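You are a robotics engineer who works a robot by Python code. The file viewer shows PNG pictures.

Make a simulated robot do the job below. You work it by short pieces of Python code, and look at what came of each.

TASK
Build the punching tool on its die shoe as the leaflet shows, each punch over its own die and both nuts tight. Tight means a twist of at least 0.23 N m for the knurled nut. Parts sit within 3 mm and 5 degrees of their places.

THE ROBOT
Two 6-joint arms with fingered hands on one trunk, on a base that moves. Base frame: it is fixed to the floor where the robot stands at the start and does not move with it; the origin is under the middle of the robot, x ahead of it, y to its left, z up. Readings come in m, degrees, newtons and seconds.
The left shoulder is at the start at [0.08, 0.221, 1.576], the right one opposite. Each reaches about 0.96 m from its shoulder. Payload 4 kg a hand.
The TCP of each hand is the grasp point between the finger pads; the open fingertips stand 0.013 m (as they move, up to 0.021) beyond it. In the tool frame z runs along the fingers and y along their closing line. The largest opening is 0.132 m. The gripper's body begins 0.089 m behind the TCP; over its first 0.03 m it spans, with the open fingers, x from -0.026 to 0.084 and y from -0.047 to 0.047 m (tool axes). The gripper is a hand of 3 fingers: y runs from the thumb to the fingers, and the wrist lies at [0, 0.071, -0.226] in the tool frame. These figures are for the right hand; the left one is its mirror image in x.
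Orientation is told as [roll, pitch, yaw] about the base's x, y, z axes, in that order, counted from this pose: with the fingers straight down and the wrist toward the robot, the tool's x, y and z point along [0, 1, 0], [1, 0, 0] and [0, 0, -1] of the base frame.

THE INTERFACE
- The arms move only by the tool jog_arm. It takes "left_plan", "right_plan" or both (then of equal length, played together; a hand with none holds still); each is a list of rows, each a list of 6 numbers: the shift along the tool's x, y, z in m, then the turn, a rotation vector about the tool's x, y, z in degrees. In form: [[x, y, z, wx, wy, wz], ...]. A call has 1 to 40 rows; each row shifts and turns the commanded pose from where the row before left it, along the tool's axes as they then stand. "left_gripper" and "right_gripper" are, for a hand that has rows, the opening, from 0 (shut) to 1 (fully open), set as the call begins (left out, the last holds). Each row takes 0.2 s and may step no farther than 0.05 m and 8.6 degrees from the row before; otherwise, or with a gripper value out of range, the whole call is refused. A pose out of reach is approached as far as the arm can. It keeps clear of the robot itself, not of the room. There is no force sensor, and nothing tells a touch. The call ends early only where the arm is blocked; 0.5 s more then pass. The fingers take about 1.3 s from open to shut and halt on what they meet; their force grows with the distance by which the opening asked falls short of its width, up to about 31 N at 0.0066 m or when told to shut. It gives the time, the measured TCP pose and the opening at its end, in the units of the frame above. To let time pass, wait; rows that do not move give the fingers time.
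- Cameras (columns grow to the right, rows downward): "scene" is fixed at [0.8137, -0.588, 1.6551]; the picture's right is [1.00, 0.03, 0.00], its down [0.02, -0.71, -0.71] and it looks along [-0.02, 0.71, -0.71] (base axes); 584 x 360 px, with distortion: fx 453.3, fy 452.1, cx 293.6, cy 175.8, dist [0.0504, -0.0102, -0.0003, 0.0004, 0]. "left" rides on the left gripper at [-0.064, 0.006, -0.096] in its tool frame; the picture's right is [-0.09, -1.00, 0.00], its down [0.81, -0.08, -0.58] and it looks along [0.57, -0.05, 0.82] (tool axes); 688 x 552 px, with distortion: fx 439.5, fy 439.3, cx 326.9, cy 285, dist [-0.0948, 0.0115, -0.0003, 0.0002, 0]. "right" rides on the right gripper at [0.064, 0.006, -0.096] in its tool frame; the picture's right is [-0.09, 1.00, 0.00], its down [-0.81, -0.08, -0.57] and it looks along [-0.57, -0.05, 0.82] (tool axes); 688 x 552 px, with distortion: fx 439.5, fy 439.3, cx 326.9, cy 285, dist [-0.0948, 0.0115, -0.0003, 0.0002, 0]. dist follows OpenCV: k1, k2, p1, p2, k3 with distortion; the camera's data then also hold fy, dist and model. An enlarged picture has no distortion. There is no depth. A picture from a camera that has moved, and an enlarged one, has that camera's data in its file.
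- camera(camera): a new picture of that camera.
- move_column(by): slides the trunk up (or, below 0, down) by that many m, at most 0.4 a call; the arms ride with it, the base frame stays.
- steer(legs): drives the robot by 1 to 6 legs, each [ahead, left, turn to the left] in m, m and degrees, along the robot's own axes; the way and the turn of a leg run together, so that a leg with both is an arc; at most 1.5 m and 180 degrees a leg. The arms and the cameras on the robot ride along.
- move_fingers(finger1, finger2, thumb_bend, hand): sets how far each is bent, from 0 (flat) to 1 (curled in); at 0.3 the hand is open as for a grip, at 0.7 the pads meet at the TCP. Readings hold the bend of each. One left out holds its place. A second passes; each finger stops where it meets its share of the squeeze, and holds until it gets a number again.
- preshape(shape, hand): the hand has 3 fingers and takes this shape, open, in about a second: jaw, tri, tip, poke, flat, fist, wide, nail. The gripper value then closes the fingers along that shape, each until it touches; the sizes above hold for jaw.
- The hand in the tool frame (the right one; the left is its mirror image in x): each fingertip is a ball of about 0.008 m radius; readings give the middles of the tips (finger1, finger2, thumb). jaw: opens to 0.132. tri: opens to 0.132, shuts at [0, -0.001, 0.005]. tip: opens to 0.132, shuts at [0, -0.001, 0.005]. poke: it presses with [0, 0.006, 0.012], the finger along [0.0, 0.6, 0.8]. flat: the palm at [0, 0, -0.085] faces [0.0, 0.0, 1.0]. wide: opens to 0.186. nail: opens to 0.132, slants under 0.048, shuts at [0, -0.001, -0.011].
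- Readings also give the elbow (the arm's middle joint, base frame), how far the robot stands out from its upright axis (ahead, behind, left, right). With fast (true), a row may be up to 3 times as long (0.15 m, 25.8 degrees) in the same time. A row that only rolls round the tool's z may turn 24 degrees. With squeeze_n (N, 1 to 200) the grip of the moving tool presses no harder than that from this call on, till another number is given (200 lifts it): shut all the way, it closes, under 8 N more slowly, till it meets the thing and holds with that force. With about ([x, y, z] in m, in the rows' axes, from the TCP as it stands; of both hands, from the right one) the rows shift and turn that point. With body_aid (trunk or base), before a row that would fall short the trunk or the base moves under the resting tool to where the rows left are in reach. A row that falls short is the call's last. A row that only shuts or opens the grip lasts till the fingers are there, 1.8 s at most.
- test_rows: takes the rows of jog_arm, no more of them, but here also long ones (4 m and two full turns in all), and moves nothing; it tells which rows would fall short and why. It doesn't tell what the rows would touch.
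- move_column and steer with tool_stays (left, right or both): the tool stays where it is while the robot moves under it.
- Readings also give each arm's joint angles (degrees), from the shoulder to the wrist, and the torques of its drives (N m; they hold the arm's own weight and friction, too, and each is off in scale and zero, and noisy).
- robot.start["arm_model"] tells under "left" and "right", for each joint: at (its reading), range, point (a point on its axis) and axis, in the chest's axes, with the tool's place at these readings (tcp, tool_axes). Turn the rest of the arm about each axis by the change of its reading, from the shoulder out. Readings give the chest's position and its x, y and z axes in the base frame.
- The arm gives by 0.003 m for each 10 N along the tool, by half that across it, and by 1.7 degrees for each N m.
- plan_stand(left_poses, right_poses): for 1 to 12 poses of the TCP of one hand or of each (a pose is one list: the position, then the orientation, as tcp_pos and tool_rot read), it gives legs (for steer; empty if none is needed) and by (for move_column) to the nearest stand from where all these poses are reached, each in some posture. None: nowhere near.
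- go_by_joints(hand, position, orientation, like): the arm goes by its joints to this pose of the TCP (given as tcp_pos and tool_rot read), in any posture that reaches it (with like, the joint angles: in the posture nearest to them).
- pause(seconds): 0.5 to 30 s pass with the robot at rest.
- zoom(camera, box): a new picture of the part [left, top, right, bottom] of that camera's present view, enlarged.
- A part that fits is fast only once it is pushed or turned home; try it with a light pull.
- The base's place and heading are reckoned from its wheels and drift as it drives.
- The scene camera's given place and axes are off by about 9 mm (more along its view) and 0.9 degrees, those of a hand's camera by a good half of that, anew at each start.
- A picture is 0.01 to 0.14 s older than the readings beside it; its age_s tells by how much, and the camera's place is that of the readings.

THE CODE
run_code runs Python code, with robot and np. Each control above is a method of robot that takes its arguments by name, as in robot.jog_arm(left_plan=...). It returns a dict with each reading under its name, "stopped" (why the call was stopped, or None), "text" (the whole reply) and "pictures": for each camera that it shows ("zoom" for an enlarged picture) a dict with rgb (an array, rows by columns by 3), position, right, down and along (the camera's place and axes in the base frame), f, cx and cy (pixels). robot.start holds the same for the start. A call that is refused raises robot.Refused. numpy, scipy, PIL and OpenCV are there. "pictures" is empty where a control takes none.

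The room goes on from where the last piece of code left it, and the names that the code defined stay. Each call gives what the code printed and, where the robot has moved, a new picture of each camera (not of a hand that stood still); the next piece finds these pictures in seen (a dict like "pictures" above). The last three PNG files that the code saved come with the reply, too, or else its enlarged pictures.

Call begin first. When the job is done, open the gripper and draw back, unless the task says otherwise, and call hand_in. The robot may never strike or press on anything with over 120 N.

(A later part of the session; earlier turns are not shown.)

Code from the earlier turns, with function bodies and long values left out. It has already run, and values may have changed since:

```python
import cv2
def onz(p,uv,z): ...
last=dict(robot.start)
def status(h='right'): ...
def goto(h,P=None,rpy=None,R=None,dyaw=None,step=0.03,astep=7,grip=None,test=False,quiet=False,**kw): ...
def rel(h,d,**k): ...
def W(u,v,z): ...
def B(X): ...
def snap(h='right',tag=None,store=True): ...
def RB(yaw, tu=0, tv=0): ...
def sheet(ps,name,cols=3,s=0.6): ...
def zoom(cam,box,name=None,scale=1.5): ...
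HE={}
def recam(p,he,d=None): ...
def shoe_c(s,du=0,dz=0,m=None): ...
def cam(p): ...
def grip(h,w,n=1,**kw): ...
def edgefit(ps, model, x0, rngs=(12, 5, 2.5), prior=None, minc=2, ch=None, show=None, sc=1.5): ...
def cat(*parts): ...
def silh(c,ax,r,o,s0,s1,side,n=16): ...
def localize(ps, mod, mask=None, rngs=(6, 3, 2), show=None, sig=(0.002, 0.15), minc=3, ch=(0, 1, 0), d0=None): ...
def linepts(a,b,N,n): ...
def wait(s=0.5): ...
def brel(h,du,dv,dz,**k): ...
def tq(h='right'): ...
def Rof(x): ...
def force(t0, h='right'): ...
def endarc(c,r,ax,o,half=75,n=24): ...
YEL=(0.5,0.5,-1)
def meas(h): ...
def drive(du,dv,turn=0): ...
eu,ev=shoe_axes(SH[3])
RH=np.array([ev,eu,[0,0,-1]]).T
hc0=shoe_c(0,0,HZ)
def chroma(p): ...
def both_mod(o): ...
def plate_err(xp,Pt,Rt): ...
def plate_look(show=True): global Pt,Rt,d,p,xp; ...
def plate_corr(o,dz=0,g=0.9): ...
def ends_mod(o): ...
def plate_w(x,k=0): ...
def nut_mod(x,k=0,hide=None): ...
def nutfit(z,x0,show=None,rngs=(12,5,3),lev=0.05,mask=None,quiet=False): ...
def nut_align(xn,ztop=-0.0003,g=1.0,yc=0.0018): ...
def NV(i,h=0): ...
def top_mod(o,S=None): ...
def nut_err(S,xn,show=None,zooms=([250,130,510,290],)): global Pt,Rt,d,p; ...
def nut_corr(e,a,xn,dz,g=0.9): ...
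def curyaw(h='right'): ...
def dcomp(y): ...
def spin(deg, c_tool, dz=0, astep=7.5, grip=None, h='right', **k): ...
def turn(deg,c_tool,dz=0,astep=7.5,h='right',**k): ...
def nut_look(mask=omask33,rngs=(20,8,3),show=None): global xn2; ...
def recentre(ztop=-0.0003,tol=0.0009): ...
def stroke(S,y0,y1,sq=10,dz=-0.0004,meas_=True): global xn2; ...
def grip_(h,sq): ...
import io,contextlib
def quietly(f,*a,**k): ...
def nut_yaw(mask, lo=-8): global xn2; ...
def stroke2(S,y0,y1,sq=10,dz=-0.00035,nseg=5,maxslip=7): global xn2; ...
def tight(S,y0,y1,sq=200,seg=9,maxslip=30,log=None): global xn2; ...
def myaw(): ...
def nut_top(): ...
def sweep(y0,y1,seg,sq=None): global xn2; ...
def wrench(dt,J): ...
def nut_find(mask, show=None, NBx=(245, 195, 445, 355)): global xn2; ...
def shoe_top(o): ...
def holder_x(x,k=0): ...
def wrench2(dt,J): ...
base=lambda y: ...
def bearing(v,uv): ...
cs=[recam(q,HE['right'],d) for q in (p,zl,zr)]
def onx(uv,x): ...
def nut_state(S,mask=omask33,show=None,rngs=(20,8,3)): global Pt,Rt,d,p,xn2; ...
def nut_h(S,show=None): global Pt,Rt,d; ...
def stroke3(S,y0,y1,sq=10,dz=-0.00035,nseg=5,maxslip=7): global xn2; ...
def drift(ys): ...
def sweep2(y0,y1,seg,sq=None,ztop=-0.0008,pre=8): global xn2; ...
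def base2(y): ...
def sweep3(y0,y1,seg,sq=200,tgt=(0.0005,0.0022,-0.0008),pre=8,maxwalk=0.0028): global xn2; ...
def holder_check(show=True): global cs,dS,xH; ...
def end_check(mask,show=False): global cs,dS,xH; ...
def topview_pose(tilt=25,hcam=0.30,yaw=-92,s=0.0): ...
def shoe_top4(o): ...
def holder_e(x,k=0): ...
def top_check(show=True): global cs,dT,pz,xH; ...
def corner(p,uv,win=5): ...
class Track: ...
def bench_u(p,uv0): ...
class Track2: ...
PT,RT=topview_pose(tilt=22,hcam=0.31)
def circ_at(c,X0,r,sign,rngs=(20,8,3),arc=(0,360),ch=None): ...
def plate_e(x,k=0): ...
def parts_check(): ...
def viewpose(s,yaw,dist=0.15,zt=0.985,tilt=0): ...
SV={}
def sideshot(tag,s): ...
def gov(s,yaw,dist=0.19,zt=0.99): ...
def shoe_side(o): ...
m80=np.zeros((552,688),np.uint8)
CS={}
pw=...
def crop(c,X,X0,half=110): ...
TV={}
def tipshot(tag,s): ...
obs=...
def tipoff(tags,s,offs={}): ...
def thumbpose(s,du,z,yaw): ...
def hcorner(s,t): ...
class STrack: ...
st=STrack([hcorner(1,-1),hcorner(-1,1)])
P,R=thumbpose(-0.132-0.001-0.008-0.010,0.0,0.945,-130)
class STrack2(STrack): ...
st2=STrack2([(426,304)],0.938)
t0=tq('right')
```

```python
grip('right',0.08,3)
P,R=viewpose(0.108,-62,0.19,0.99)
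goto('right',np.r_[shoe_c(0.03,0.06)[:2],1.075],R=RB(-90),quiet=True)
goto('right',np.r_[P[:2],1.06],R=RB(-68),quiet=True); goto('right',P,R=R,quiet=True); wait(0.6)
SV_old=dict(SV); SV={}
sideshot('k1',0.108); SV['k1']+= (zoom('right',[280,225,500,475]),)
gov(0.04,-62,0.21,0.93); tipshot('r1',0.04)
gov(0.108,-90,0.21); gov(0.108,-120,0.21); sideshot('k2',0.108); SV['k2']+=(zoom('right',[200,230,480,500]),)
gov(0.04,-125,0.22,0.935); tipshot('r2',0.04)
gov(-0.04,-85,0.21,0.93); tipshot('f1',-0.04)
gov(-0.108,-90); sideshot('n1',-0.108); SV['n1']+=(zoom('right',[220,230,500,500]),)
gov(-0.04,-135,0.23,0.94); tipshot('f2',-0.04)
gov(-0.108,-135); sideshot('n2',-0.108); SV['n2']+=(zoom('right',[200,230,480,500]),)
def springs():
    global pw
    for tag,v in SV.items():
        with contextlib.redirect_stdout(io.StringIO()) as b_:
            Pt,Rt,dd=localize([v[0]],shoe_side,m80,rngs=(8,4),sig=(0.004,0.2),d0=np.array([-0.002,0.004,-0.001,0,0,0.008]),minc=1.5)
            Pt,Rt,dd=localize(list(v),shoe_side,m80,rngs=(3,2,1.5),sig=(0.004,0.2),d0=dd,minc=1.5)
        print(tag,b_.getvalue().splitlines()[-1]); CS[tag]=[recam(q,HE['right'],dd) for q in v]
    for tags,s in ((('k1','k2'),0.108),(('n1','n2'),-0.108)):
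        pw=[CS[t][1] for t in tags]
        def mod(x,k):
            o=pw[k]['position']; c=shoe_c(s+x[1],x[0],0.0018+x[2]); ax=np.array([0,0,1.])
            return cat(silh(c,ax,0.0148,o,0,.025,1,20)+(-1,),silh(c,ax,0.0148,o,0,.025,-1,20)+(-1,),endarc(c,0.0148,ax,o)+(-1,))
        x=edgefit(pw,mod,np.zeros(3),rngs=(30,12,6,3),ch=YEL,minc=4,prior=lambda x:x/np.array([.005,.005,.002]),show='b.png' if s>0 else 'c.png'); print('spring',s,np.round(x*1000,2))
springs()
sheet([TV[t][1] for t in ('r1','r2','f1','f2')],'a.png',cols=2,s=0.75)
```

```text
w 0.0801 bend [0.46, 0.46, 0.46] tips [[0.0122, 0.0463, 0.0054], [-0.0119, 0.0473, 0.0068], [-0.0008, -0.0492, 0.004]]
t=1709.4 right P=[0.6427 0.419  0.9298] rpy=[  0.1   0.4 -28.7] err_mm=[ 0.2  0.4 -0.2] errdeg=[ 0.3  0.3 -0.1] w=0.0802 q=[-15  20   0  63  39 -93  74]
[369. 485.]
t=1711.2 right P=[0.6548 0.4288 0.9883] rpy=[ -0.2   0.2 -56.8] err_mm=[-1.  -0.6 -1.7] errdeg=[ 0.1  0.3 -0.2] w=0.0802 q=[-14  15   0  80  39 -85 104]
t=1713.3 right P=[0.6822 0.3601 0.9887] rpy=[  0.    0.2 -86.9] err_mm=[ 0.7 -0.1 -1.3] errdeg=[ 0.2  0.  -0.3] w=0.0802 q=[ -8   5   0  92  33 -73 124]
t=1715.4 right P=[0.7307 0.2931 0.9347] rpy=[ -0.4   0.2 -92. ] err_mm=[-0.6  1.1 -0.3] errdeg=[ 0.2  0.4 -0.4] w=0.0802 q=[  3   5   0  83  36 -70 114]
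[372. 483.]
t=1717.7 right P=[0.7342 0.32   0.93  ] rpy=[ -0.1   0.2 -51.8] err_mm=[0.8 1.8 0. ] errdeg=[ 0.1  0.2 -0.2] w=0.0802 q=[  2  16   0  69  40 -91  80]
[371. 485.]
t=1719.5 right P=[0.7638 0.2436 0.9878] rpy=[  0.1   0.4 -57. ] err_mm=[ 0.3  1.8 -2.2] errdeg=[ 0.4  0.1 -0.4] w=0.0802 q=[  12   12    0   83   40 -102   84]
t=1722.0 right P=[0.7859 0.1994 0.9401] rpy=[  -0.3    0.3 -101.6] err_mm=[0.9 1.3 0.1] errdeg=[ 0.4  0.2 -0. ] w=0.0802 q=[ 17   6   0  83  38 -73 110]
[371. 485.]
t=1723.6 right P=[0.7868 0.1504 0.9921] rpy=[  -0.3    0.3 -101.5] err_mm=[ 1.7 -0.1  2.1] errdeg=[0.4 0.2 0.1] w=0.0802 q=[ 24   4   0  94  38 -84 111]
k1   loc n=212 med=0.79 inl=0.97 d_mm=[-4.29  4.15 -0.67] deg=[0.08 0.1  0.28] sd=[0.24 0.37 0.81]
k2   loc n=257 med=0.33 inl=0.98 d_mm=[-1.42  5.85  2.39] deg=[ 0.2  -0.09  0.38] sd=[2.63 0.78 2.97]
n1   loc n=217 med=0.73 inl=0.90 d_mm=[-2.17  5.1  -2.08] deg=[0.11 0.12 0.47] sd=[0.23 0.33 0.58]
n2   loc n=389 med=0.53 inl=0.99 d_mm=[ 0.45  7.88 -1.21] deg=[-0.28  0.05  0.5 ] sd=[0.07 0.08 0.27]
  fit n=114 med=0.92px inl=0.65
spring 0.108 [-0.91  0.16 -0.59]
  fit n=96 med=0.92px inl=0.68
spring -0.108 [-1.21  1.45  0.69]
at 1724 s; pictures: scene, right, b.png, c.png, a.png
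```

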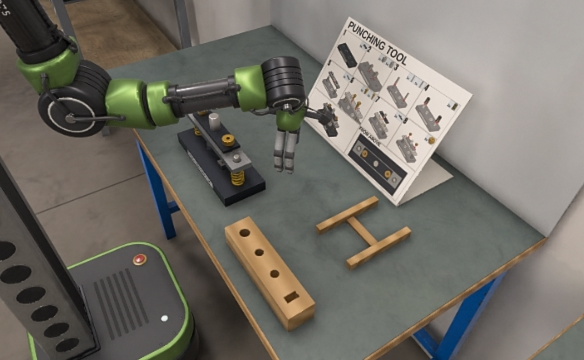

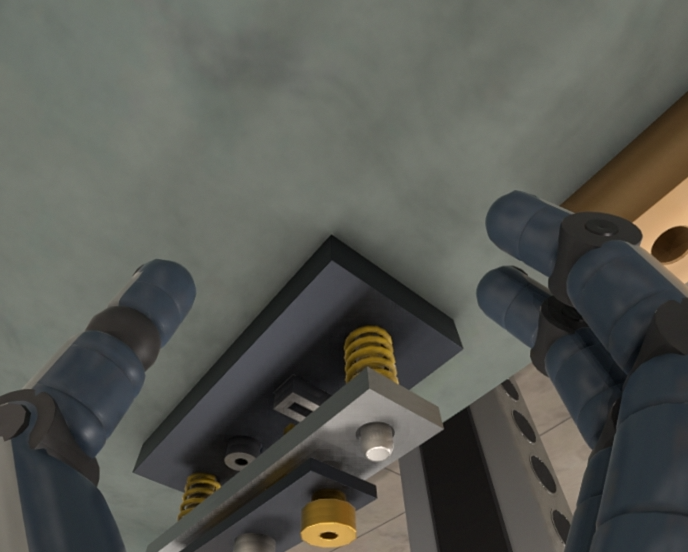

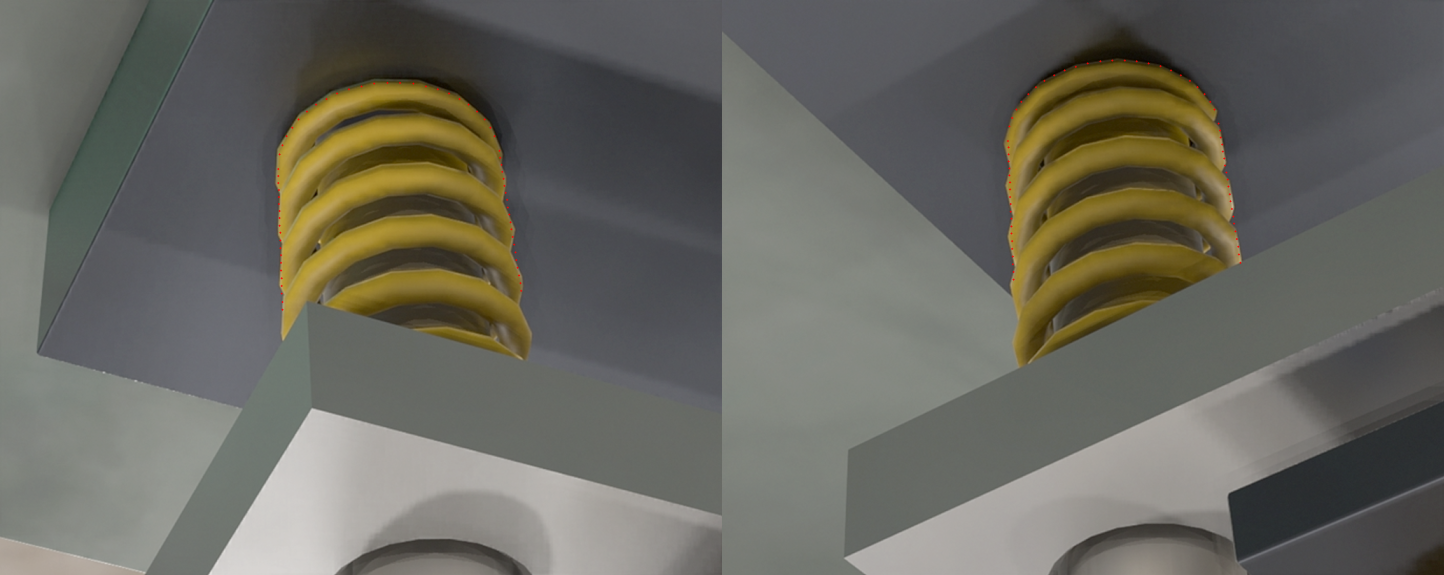

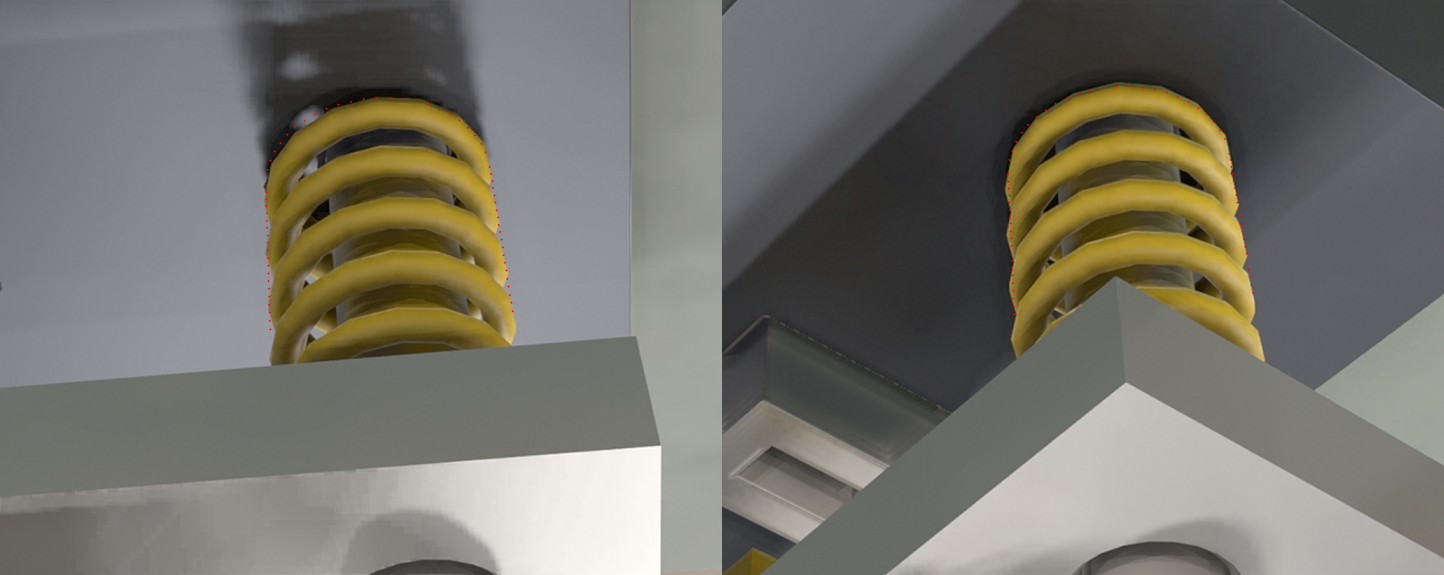

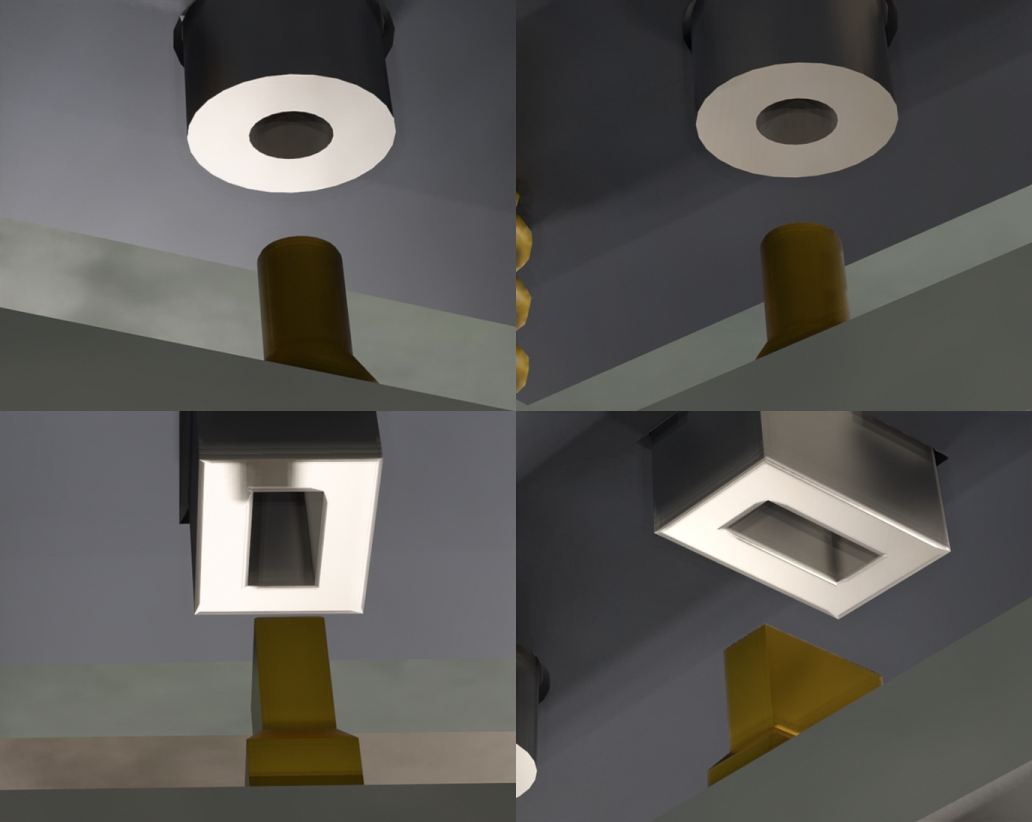

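```python
obs.update({'r1':((291,135),(300,258)),'r2':((281,121),(286,245)),'f1':((285,128),(290,206.5)),'f2':((286.5,129),(287,252.5))})
tipoff(('r1','r2'),0.04); tipoff(('f1','f2'),-0.04,{'f1':eu*0.0095})
def plate_e2(x,k=0):
    R=Rof(np.r_[x[:3],0,0,x[3]])@RH; e1,e2,e3=R.T; c=x[:3]; a=x[4]/2; b=x[5]/2; P=[]
    for s in (1,-1):
        for t in (1,-1): P.append(linepts(c+s*e1*a+t*e2*b*0.97,c+s*e1*a+t*e2*b*0.7,s*e1,20)+(1,))
        P.append(linepts(c+e1*a+s*e2*b,c-e1*a+s*e2*b,s*e2,80)+(1,))
    return cat(*P)
x0=np.r_[hc0+W(0.001,0.0018,0.0173),0,0.170,0.044]
xP=edgefit(cs[1:],plate_e2,x0,rngs=(7,4,2.5),prior=lambda x:(x-x0)/np.array([.01,.01,.0002,.1,.002,.002]),show='b.png')
print('plate vs shoe',np.round(B(xP[:3]-hc0)*1000,2),round(np.degrees(xP[3]),2),np.round(xP[4:]*1000,1))
```

```text
('r1', 'r2') tip - die (u,v,z) mm [ 0.62  0.71 16.31] res [0.19]
('f1', 'f2') tip - die (u,v,z) mm [ 0.95  1.26 16.52] res [0.47]
  fit n=209 med=0.17px inl=1.00
plate vs shoe [ 1.08  1.84 17.3 ] 0.06 [170.1  43.9]
at 1724 s; pictures: b.png
```

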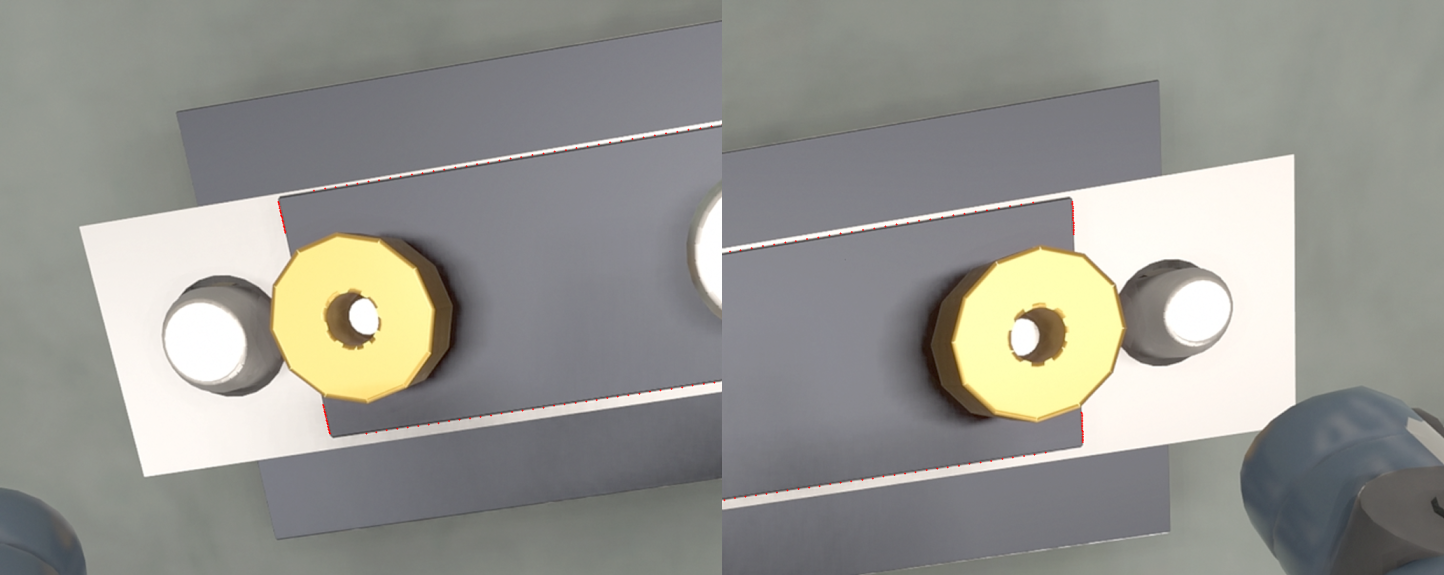

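```python
rel('right',[0,0,0.08],quiet=True,grip=1.0)
goto('right',shoe_c(-0.25,0.02,0.20),R=RB(-140),quiet=True)
goto('right',shoe_c(-0.36,-0.10,0.21),R=RB(-160),quiet=True); wait(3.0); status()
print(last['left_grip_width'], np.round(meas('left')[0],3))
z=zoom('scene',[295,10,480,210],'a.png',2.2); z=zoom('scene',[165,90,285,210],'b.png',2)
```

```text
t=1730.8 right P=[ 0.7299 -0.0922  1.0883] rpy=[  -0.5    0.1 -126.8] err_mm=[ 2.3  1.2 -1.3] errdeg=[ 0.4  0.3 -0.2] w=0.1318 q=[  61    0    0  115   41 -104  113]
0.1321 [0.209 0.888 1.086]
at 1731 s; pictures: scene, right, a.png, b.png
```

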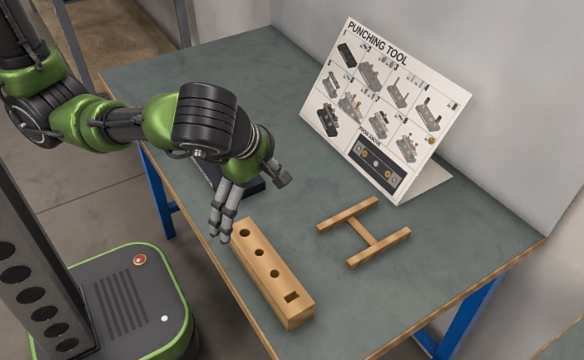

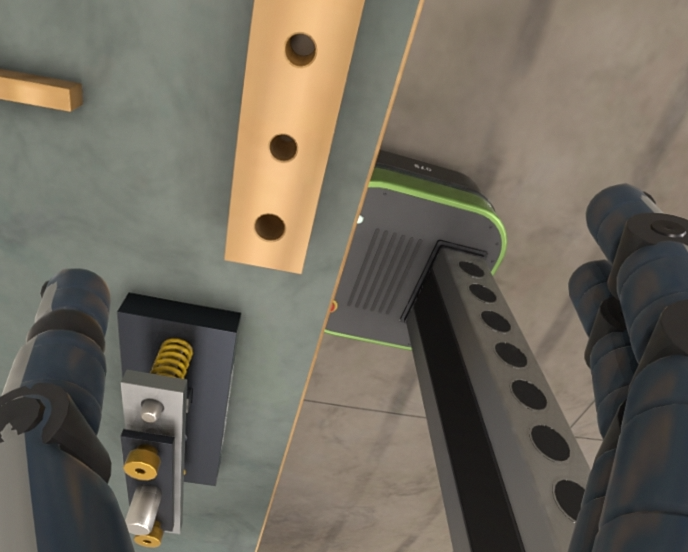

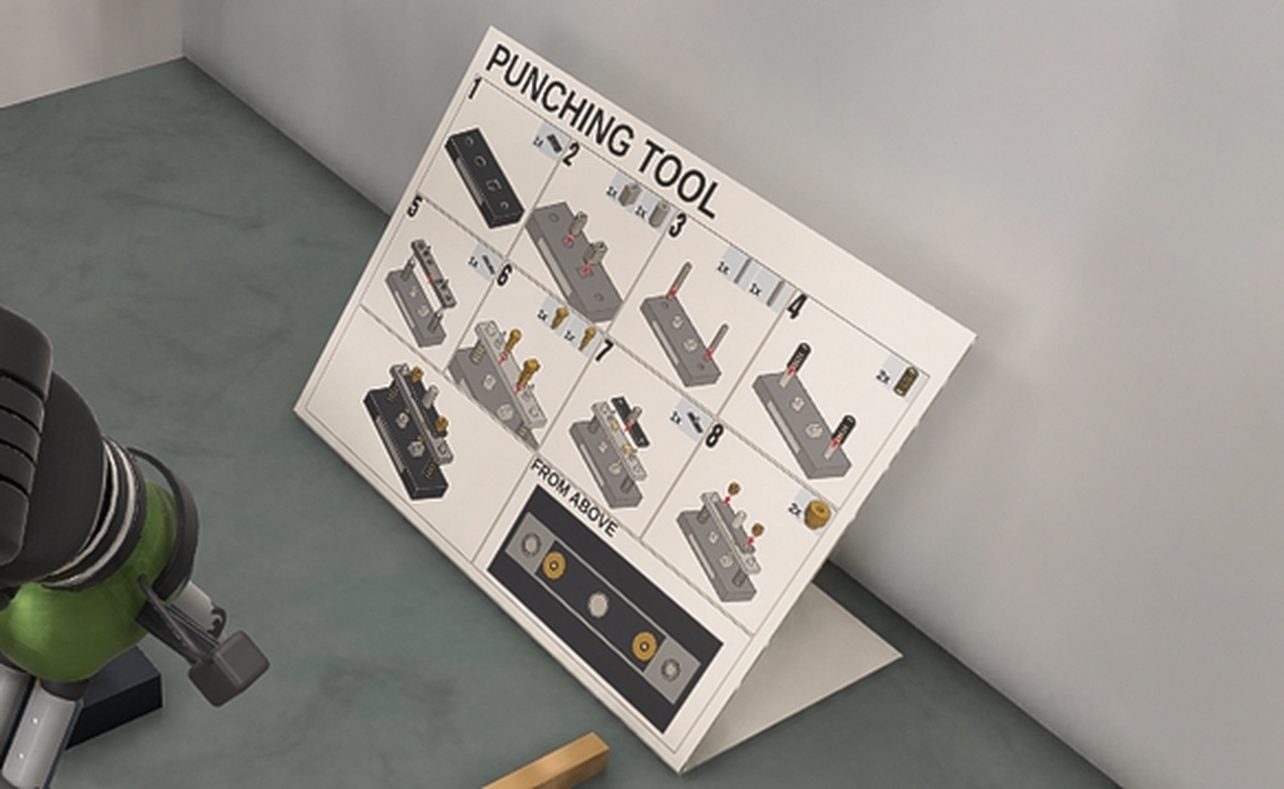

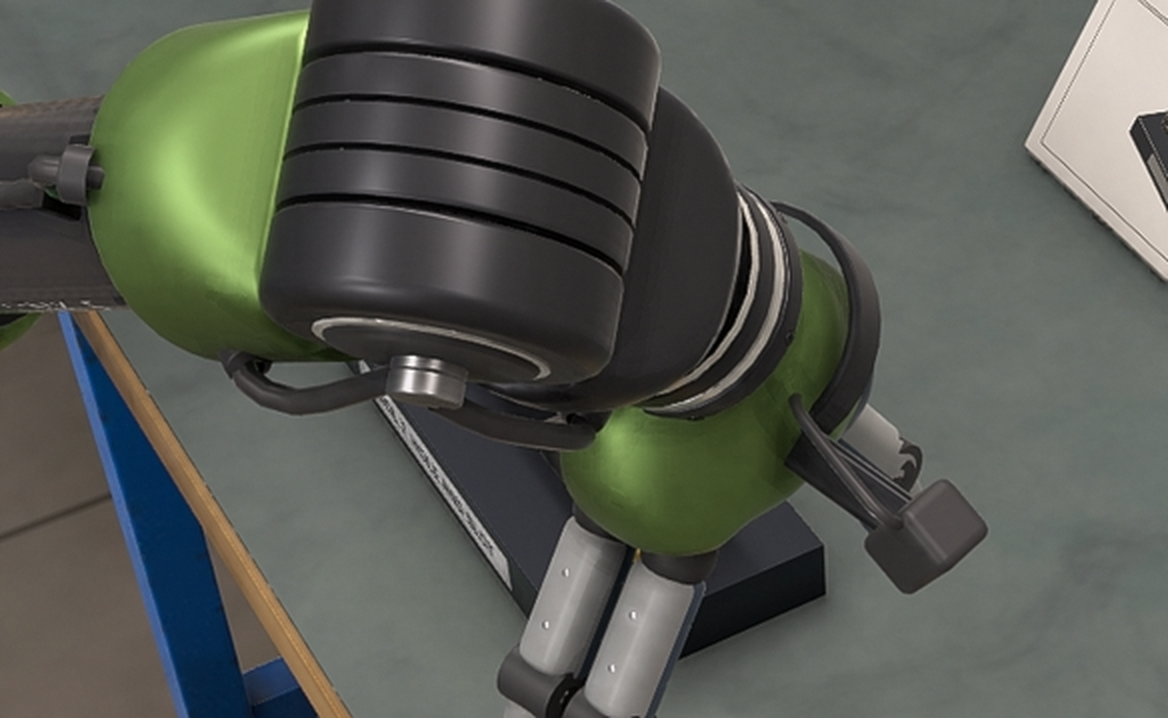

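```python
r=drive(-0.20,0); print(r['stopped']); wait(5.0); status()
print('holder corners vs. before the two nudges (mm):',st.step().tolist())
z=zoom('scene',[165,90,285,210],'b.png',2)
```

```text
chest [0.0439 0.0392 1.5774] head -1.0306438304725702
None
t=1739.2 right P=[ 0.5621 -0.2002  1.0876] rpy=[  -0.3    0.  -126.5] err_mm=[-0.   0.1 -0.1] errdeg=[ 0.1  0.1 -0. ] w=0.1318 q=[  61    0    0  115   41 -104  113]
holder corners vs. before the two nudges (mm): [[-1.77, 1.96], [0.94, 2.27]]
at 1739 s; pictures: scene, right, left, b.png
```

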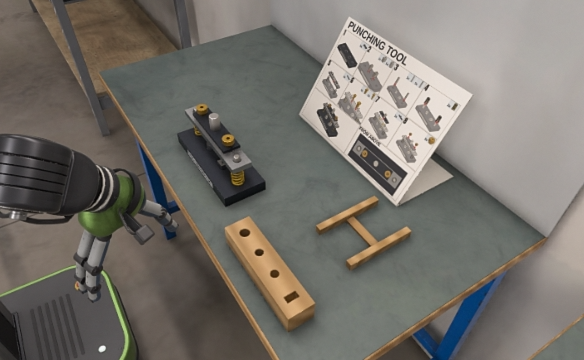

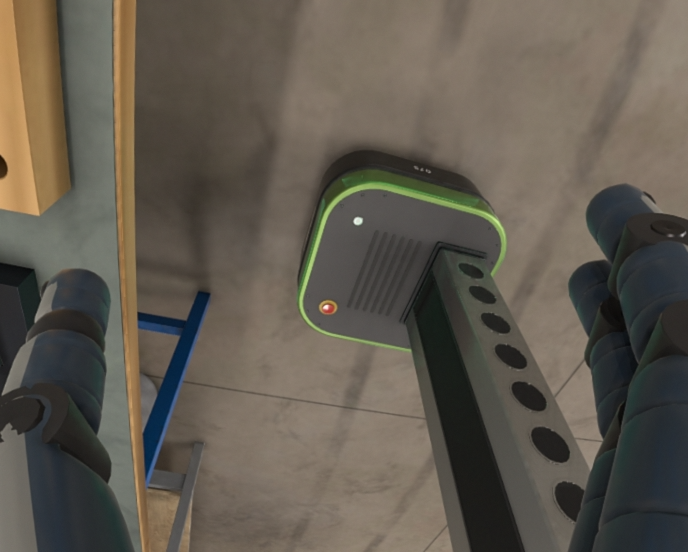

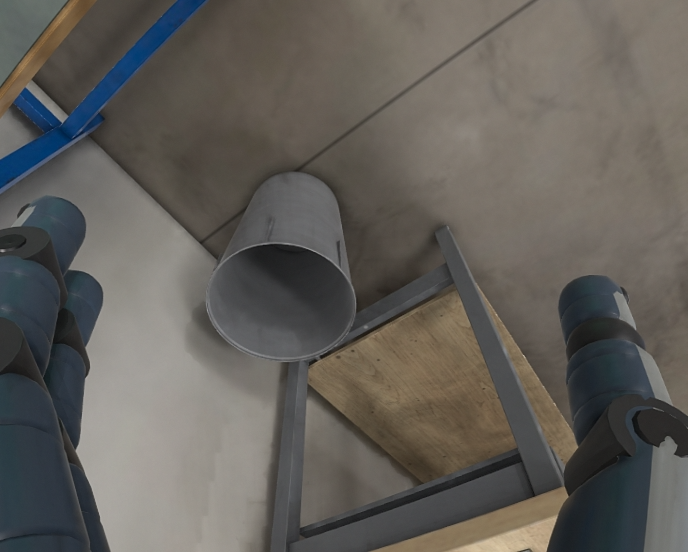

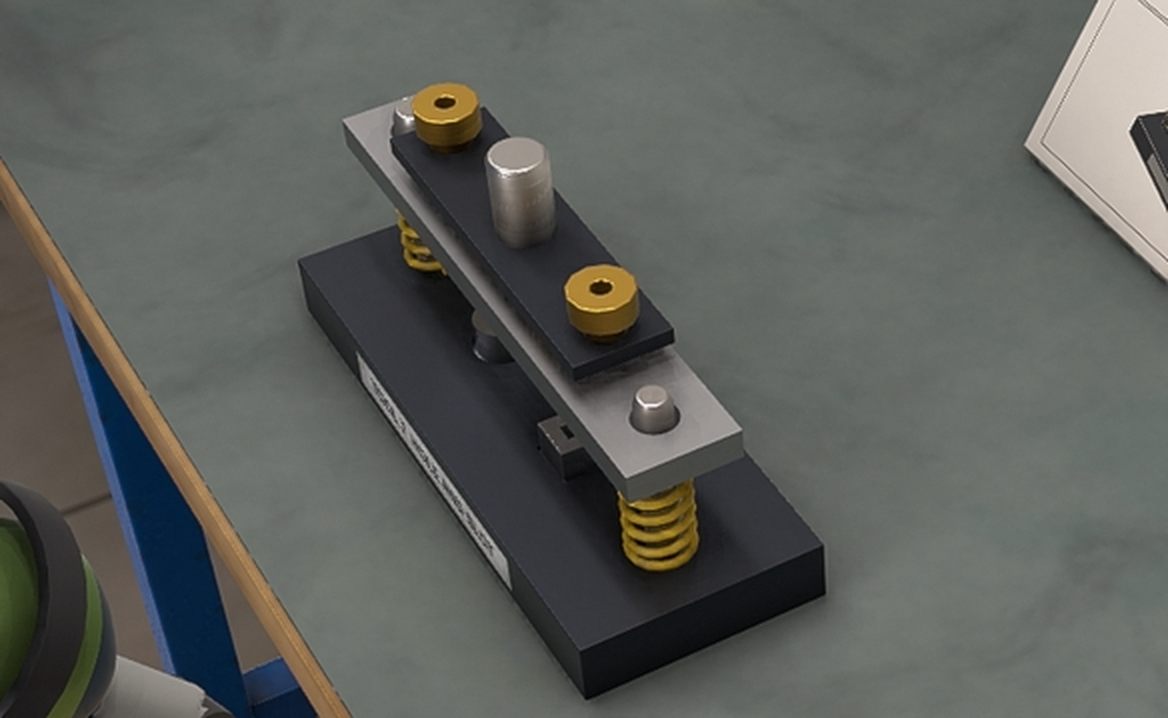

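Request:
hand_in()

```text
Handed in.
```

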